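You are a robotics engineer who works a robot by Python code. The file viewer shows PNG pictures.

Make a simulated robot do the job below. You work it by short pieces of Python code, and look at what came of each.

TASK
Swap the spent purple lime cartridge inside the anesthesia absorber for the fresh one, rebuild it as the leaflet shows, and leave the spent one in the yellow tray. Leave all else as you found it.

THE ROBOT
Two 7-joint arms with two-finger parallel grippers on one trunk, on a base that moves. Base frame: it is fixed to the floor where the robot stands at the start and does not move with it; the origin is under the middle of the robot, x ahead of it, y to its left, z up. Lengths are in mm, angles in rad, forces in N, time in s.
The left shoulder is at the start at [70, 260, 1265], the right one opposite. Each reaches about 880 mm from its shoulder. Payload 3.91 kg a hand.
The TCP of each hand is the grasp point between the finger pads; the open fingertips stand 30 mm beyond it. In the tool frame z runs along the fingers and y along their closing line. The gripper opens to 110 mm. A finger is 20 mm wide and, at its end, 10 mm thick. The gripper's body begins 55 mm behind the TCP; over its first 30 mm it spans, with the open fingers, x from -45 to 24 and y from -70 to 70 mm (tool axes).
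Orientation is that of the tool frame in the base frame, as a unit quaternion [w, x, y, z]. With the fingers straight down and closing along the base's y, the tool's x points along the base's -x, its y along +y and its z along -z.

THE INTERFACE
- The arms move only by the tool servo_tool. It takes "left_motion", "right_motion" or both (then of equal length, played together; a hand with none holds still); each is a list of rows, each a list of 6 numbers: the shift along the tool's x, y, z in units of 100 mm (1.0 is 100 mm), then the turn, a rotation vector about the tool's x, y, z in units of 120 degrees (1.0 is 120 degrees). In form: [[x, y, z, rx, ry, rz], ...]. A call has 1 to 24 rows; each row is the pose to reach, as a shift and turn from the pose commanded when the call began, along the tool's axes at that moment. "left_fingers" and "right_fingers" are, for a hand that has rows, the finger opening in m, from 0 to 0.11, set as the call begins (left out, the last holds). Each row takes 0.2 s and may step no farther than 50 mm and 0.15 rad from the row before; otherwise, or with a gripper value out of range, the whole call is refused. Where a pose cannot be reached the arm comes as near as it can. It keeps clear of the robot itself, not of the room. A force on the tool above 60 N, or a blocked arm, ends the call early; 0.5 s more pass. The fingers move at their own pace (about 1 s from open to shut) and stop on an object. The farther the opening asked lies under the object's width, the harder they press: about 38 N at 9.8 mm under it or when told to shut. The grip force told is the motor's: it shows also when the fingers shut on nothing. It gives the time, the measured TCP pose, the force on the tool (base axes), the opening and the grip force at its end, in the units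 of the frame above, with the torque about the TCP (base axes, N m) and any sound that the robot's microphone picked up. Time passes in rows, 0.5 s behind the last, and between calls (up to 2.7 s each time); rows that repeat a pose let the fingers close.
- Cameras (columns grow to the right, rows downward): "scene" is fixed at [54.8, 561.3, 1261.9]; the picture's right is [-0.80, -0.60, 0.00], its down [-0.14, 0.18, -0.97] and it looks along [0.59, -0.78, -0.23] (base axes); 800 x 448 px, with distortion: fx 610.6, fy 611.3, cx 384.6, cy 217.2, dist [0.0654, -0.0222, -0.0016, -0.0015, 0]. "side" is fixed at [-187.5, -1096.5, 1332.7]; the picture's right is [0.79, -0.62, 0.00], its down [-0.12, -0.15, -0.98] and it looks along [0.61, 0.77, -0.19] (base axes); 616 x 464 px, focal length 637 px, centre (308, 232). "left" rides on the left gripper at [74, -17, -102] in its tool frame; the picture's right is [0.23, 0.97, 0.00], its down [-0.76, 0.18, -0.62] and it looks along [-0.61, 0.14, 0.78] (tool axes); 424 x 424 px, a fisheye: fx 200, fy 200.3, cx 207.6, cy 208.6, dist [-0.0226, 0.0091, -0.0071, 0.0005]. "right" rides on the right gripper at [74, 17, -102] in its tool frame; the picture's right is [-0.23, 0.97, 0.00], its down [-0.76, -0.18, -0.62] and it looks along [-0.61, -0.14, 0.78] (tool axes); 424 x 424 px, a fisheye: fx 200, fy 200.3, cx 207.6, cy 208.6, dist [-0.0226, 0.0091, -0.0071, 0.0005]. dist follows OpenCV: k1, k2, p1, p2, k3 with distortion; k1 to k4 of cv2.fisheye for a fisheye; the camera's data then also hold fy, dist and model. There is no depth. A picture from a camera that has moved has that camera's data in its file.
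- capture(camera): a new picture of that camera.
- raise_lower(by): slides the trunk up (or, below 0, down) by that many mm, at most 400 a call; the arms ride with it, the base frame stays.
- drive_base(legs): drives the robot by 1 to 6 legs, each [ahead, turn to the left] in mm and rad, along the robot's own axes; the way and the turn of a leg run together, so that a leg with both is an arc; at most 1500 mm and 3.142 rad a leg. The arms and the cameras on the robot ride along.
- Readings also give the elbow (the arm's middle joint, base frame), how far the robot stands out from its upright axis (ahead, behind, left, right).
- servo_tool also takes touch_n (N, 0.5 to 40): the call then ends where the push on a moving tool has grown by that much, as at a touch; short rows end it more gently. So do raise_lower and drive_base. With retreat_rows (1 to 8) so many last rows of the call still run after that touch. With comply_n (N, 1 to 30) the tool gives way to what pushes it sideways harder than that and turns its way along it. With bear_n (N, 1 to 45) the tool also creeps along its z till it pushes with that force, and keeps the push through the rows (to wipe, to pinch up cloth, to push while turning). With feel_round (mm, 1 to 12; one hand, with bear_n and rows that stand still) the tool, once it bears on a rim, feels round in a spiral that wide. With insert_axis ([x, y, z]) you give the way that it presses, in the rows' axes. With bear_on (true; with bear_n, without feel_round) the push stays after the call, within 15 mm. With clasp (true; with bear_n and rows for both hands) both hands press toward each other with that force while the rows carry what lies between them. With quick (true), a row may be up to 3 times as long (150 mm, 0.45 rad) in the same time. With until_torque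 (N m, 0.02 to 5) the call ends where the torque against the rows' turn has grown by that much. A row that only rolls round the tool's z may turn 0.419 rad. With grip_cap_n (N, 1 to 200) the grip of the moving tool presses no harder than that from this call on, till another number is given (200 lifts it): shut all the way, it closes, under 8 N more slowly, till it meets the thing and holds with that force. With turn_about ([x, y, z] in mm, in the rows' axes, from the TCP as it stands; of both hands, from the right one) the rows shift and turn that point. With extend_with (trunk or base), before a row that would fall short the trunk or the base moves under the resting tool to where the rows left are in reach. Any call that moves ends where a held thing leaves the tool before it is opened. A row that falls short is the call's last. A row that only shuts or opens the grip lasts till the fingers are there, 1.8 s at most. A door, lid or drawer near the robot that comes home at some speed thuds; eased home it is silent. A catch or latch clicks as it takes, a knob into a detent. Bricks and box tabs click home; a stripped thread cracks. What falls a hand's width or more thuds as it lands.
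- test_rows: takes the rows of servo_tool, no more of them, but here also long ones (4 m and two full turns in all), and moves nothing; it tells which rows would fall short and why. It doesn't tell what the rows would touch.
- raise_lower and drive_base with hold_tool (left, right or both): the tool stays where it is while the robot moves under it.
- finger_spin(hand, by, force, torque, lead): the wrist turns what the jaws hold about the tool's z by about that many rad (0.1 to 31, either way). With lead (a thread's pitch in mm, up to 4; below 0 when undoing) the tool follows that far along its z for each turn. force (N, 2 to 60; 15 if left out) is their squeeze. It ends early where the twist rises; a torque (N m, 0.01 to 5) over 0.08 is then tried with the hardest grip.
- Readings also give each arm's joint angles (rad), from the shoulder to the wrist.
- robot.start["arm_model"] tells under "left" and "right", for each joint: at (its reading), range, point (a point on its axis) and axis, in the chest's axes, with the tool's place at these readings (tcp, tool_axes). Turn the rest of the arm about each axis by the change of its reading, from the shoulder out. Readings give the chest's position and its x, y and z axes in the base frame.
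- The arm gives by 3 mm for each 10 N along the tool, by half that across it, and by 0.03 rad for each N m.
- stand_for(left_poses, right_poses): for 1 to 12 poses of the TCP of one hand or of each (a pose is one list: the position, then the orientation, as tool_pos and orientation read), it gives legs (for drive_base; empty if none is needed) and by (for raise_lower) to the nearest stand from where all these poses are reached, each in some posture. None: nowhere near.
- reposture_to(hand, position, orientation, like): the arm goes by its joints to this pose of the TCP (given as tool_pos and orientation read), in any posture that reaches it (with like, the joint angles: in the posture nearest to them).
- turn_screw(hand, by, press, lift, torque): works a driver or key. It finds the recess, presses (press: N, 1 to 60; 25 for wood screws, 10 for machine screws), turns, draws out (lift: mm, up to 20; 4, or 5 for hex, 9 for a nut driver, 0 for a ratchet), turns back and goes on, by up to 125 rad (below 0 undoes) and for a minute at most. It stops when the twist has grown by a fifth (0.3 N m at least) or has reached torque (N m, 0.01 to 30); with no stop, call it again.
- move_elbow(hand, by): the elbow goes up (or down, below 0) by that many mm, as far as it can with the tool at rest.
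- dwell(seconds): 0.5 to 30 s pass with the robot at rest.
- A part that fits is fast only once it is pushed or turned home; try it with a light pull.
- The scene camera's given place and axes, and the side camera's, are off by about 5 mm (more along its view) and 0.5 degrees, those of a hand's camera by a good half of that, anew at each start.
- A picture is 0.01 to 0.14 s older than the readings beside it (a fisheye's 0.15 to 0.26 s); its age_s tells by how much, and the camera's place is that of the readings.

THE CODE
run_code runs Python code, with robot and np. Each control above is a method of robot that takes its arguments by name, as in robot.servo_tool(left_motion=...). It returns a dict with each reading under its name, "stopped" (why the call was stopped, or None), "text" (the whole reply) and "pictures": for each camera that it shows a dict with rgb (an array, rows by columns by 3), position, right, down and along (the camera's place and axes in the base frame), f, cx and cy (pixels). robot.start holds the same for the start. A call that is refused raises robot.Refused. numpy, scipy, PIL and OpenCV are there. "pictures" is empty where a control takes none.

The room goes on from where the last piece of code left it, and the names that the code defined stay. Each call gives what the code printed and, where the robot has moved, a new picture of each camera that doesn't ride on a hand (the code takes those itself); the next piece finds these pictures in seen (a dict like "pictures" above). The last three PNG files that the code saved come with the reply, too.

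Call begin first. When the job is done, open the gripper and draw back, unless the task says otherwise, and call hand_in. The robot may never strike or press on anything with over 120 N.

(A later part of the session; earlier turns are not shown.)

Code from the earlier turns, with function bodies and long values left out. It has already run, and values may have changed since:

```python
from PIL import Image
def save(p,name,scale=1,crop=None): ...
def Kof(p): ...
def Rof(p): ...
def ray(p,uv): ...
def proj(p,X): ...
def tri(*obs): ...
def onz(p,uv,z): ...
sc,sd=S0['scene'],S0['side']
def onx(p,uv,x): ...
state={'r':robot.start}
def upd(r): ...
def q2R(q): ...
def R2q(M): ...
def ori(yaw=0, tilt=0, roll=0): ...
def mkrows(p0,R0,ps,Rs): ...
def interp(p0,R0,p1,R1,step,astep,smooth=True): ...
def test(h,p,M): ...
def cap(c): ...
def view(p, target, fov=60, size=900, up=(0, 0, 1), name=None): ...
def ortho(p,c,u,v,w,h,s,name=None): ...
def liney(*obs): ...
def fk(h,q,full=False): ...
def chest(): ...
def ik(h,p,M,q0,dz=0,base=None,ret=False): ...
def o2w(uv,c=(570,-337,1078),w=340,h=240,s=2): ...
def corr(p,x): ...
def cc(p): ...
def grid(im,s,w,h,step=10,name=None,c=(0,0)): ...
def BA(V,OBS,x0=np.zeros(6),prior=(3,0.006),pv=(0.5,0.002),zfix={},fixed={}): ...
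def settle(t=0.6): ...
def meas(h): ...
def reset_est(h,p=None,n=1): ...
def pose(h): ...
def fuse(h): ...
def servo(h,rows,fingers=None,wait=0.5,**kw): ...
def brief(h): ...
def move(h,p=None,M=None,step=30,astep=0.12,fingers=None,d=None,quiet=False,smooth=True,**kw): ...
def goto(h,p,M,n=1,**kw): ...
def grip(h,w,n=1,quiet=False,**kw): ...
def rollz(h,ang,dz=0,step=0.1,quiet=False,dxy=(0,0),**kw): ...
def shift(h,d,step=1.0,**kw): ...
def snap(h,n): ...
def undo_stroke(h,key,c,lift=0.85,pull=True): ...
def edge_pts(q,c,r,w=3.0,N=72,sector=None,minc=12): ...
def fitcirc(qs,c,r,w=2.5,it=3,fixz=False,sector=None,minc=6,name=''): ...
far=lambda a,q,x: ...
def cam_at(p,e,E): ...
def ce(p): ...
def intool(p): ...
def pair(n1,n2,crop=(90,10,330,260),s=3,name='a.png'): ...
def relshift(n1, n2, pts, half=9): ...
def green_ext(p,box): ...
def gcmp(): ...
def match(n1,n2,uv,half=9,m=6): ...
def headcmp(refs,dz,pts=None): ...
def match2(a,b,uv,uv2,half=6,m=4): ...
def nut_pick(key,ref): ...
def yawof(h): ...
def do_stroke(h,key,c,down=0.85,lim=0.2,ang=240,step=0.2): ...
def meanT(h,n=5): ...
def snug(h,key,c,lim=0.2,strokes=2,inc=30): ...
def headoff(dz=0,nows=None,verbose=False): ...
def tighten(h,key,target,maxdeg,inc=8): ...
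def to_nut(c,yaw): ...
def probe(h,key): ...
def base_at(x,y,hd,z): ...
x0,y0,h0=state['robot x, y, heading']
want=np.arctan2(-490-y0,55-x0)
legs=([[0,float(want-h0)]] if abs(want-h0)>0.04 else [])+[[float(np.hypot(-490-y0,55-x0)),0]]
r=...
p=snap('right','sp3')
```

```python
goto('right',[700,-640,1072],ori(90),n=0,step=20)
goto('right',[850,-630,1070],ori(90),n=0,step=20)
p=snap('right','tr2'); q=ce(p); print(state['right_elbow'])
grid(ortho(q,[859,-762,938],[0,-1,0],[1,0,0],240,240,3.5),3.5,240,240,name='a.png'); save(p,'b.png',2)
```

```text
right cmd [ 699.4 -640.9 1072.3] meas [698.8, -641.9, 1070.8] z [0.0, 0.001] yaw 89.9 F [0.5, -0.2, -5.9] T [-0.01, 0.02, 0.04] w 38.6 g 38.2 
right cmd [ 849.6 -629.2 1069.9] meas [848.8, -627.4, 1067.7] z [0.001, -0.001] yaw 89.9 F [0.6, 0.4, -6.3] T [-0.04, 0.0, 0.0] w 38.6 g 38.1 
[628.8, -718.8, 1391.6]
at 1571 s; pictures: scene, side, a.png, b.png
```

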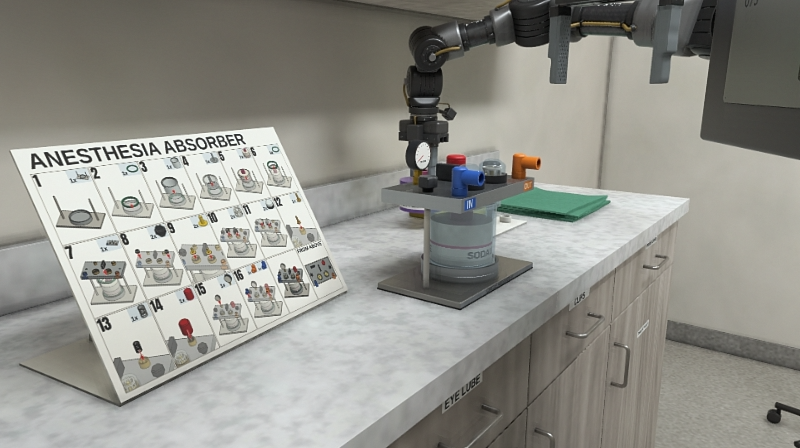

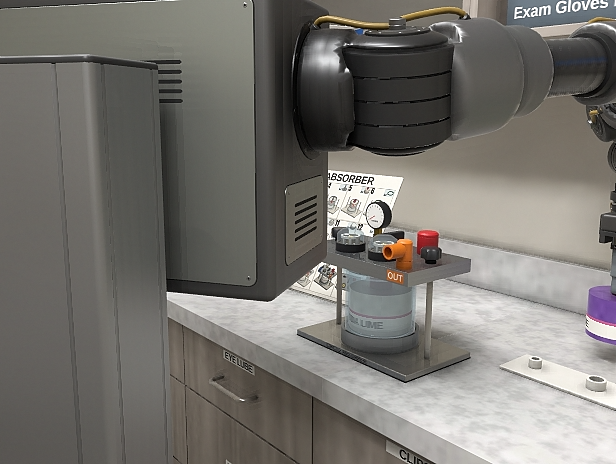

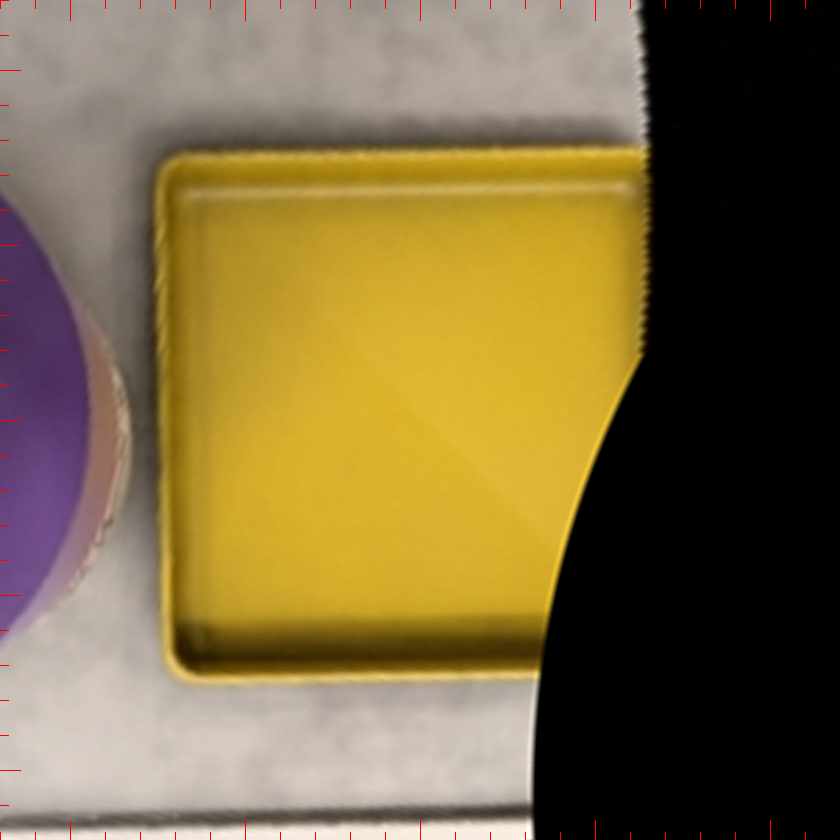

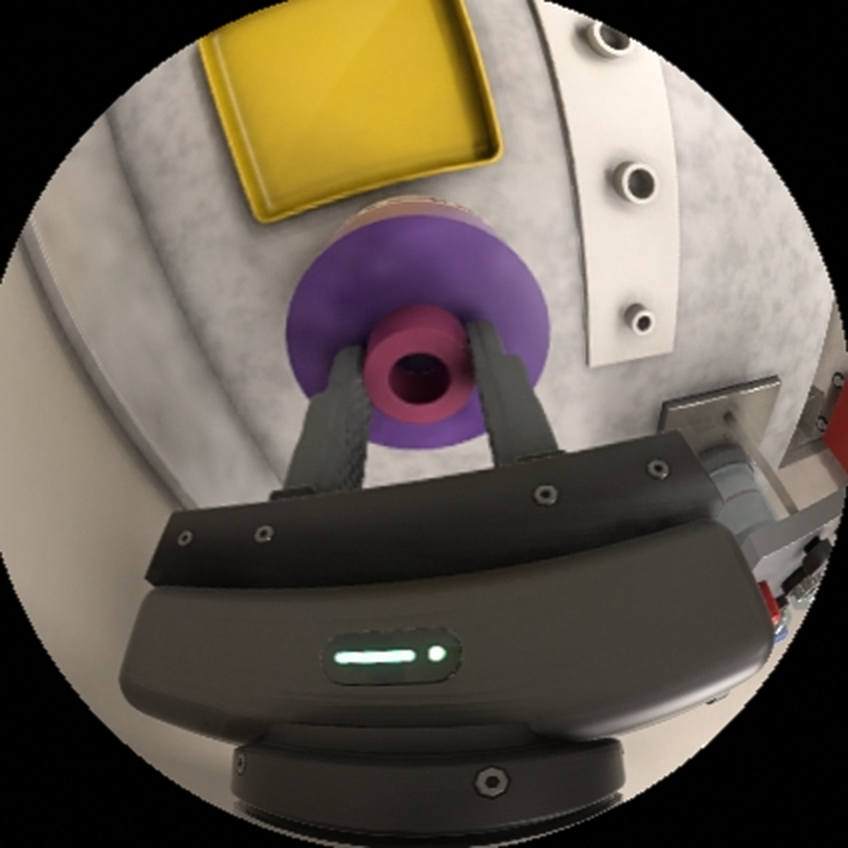

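```python
goto('right',[860,-762,1070],ori(90),step=15)
goto('right',[860,-762,1040],ori(90),step=4,touch_n=3)
r=shift('right',[0,0,-18],step=0.8,touch_n=3)
for i in range(5):
    if state['right_force'][2]>-1.5: break
    shift('right',[0,0,-1],step=0.5)
grip('right',0.060,n=5)
shift('right',[0,0,45],step=4)
p=snap('right','tr3'); save(p,'b.png',2)
grid(ortho(ce(p),[860,-762,938],[0,-1,0],[1,0,0],240,240,3.5),3.5,240,240,name='a.png');
```

```text
right cmd [ 860.1 -761.5 1069.9] meas [860.5, -759.3, 1068.1] z [0.0, -0.001] yaw 90.1 F [0.2, -0.3, -4.9] T [0.0, -0.01, 0.01] w 38.6 g 38.0 
right cmd [ 860.1 -762.1 1040.4] meas [860.6, -762.5, 1040.9] z [-0.0, -0.001] yaw 90.0 F [0.1, 0.3, -4.5] T [-0.01, -0.01, -0.01] w 38.6 g 37.5 
right cmd [ 860.  -761.9 1030. ] meas [859.4, -761.2, 1029.3] z [-0.0, -0.001] yaw 90.0 F [0.8, -0.9, -3.5] T [-0.02, 0.05, 0.01] w 38.6 g 37.8 STOP stopped in row 16 (right hand): the force on the tool changed by as much as was 
right cmd [ 860.  -761.9 1029.6] meas [860.0, -761.3, 1029.3] z [-0.001, -0.002] yaw 89.9 F [-0.4, -0.3, -4.4] T [0.01, 0.04, -0.02] w 38.6 g 38.3 
right cmd [ 859.8 -761.9 1029.1] meas [858.5, -762.1, 1029.3] z [-0.001, -0.002] yaw 89.9 F [0.1, 0.4, -2.6] T [0.02, 0.01, 0.0] w 38.6 g 38.0 
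right cmd [ 859.6 -761.9 1028.1] meas [858.4, -762.2, 1029.3] z [-0.001, -0.002] yaw 89.9 F [0.7, -0.2, 2.8] T [0.0, 0.04, -0.02] w 38.6 g 38.3 
right cmd [ 859.6 -761.9 1028.1] meas [859.3, -762.4, 1031.1] z [-0.001, -0.002] yaw 89.9 F [-0.2, -0.5, -0.2] T [0.0, -0.03, 0.0] w 59.3 g 0.0 
right cmd [ 859.4 -762.  1073. ] meas [858.2, -762.1, 1072.2] z [-0.001, -0.002] yaw 89.9 F [-0.2, 0.6, -0.9] T [0.02, 0.04, 0.01] w 59.3 g 0.1
at 1592 s; pictures: scene, side, b.png, a.png
```

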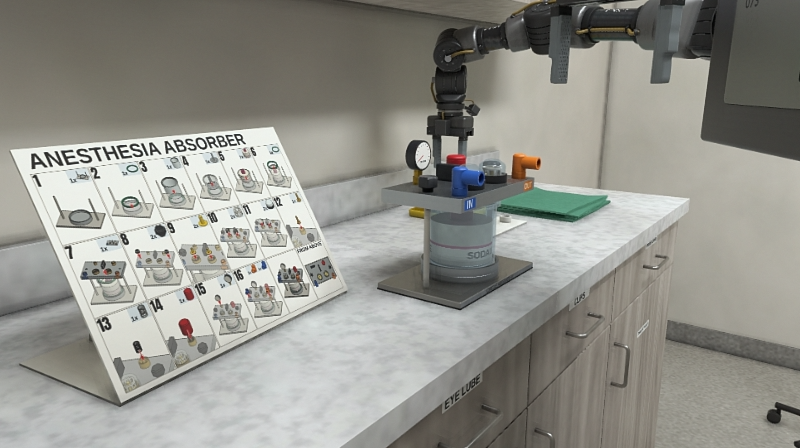

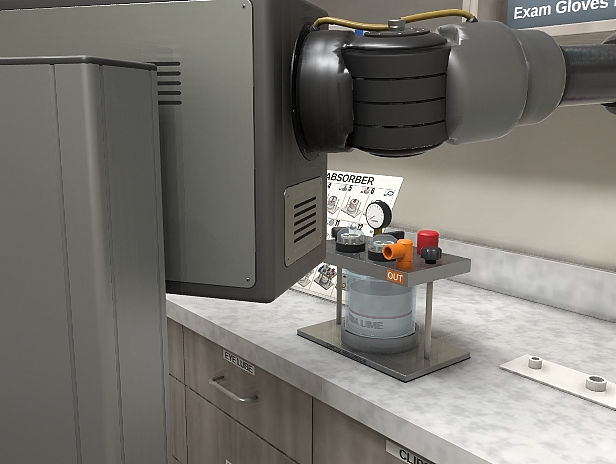

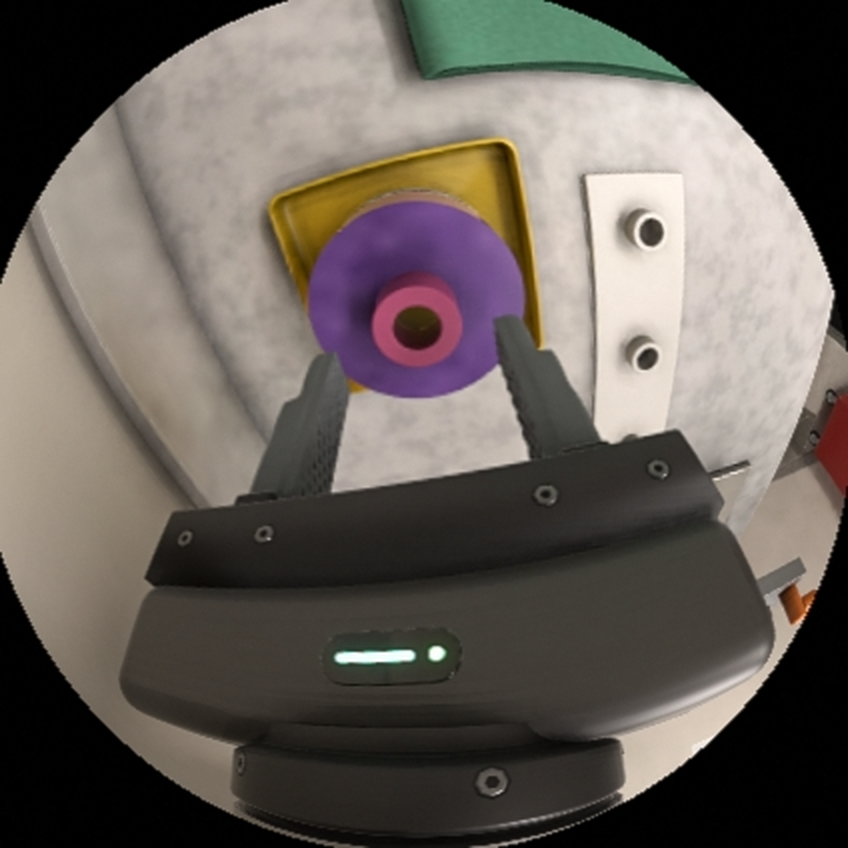

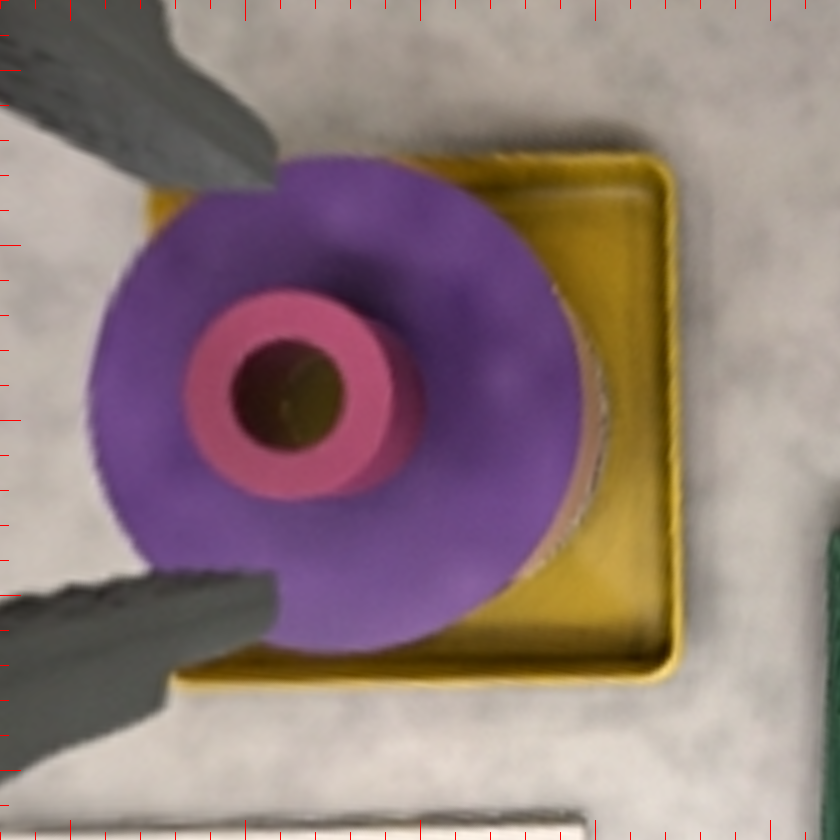

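```python
goto('right',[720,-690,1085],ori(60),n=0,step=20,fingers=0.11)
goto('right',[600,-620,1110],ori(25,10),n=0,step=20)
p=snap('right','end'); view(ce(p),[760,-680,930],100,900,name='a.png')
r=upd(robot.drive_base(legs=[[0,-0.55]])); print(state['robot x, y, heading'],r['stopped'],state['right_tool_pos'],state['left_tool_pos'])
upd(robot.dwell(seconds=2))
x=headoff()
c1=cap('scene')
for nm,uv in (('leaflet TL',(30,160)),('leaflet BR',(325,275)),('towel',(600,203)),('base corner',(528,263)),('strip',(505,218)),('tray',(414,212)),('left nut',(428,181))): print(nm,match2(sc,c1,uv,uv,half=8))
ims=[np.array(Image.fromarray(p['rgb']).crop((360,125,560,320)).resize((700,682),Image.LANCZOS)) for p in (sc,c1)]
Image.fromarray(np.hstack(ims)).save('b.png')
```

```text
right cmd [ 720.  -690.1 1084.6] meas [719.9, -690.3, 1083.5] z [-0.0, 0.001] yaw 60.0 F [-1.0, -0.3, -0.4] T [0.0, -0.01, 0.0] w 109.5 g 0.0 
right cmd [ 599.7 -620.  1109.7] meas [598.9, -620.2, 1108.9] z [0.157, 0.073] yaw 25.0 F [-0.6, -0.2, 1.2] T [-0.01, -0.03, 0.0] w 109.5 g 0.1 
[53.6, -494.2, 0.067] None [460.1, -879.2, 1107.2] [433.5, -291.3, 1290.0]
offset xy [0.16 0.41] z -0.26 rot deg [-0.   -0.09 -0.3 ] z at left/right stud -0.26 -0.25 res 0.15 n 8
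leaflet TL (array([0., 0.]), 0.998978853225708)
leaflet BR (array([0., 0.]), 0.9979287385940552)
towel (array([-0.5 ,  0.38]), 0.9830358028411865)
base corner (array([0.  , 0.12]), 0.9869630932807922)
strip (array([0.  , 0.12]), 0.9899144172668457)
tray (array([-0.25,  0.  ]), 0.9199055433273315)
left nut (array([-0.25,  0.  ]), 0.9905053973197937)
at 1603 s; pictures: scene, side, a.png, b.png
```

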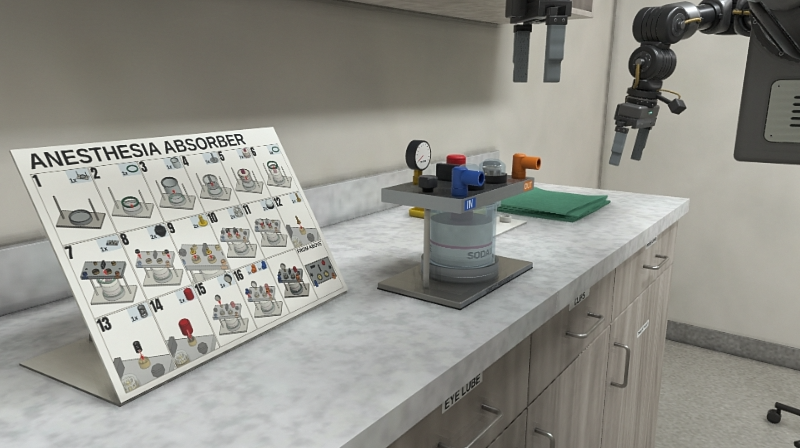

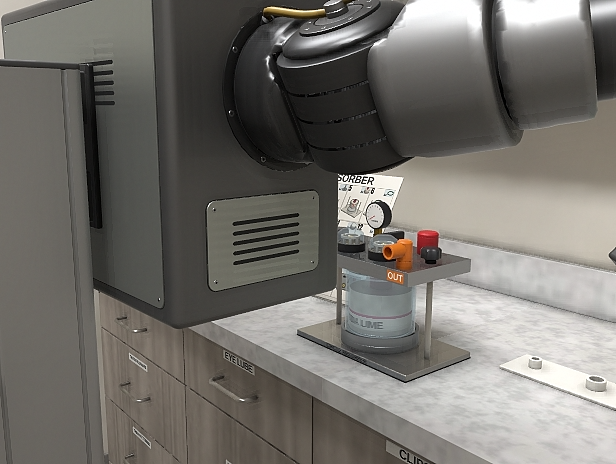

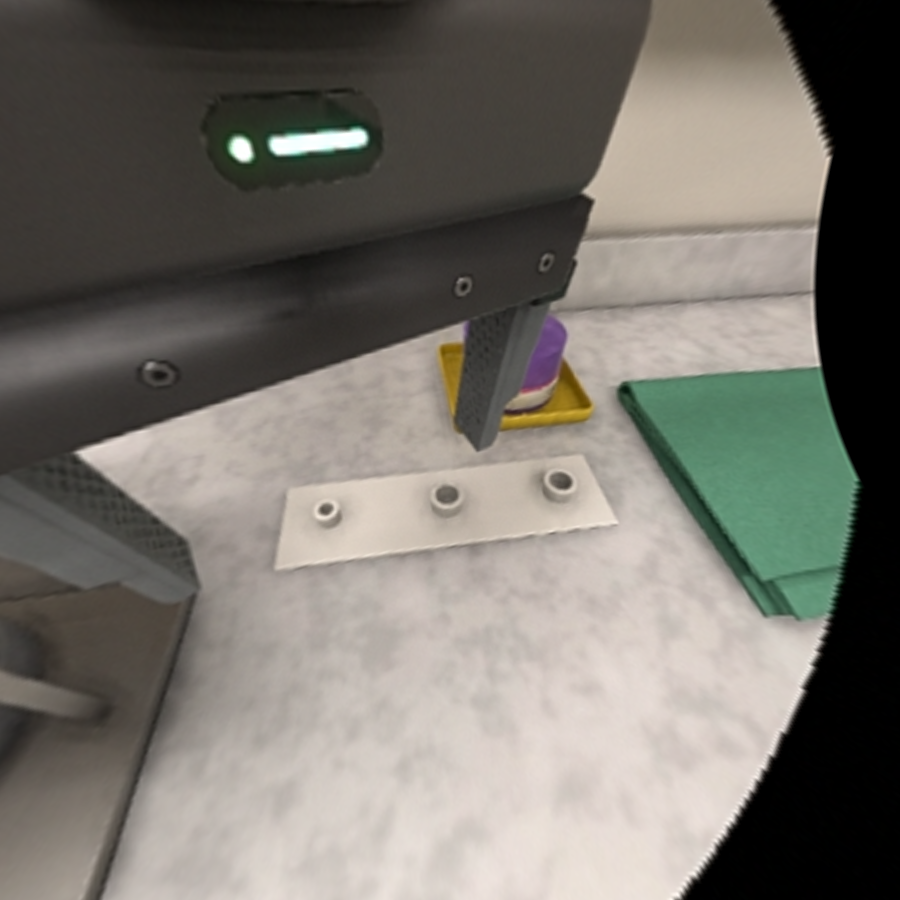

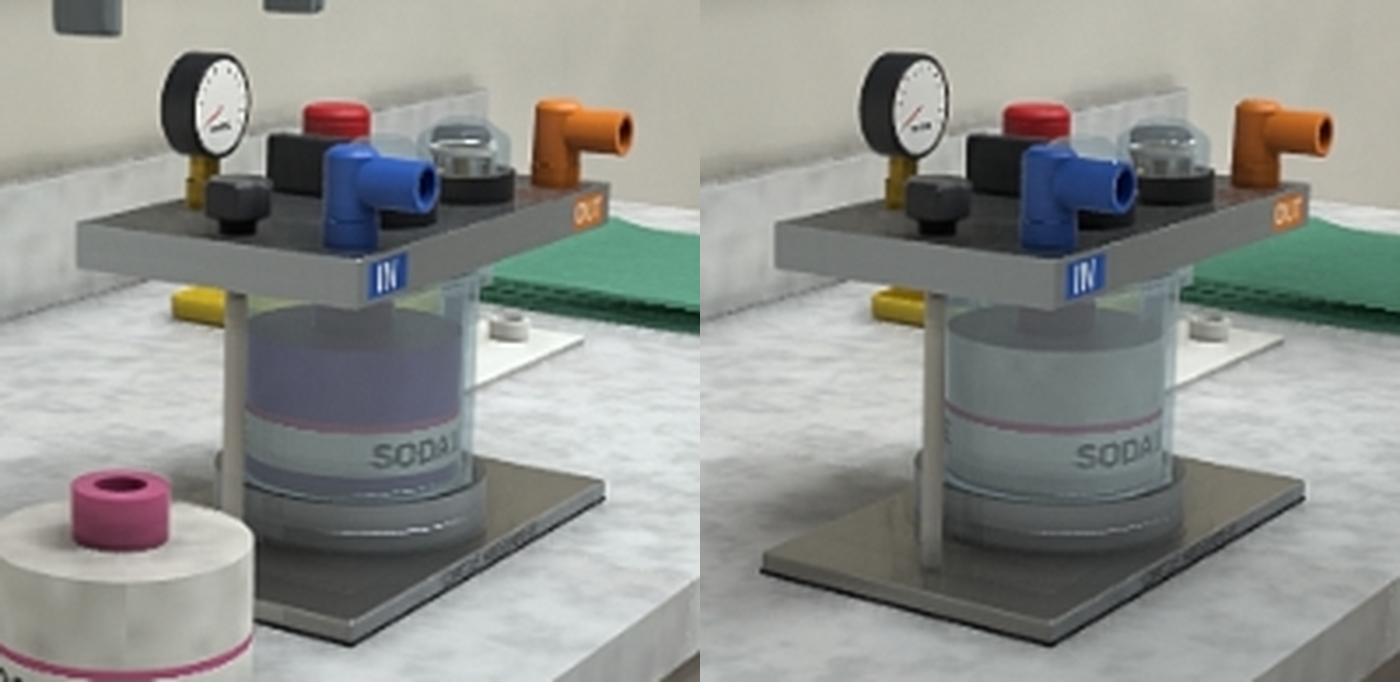

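Request:
hand_in()

```text
Handed in.
```

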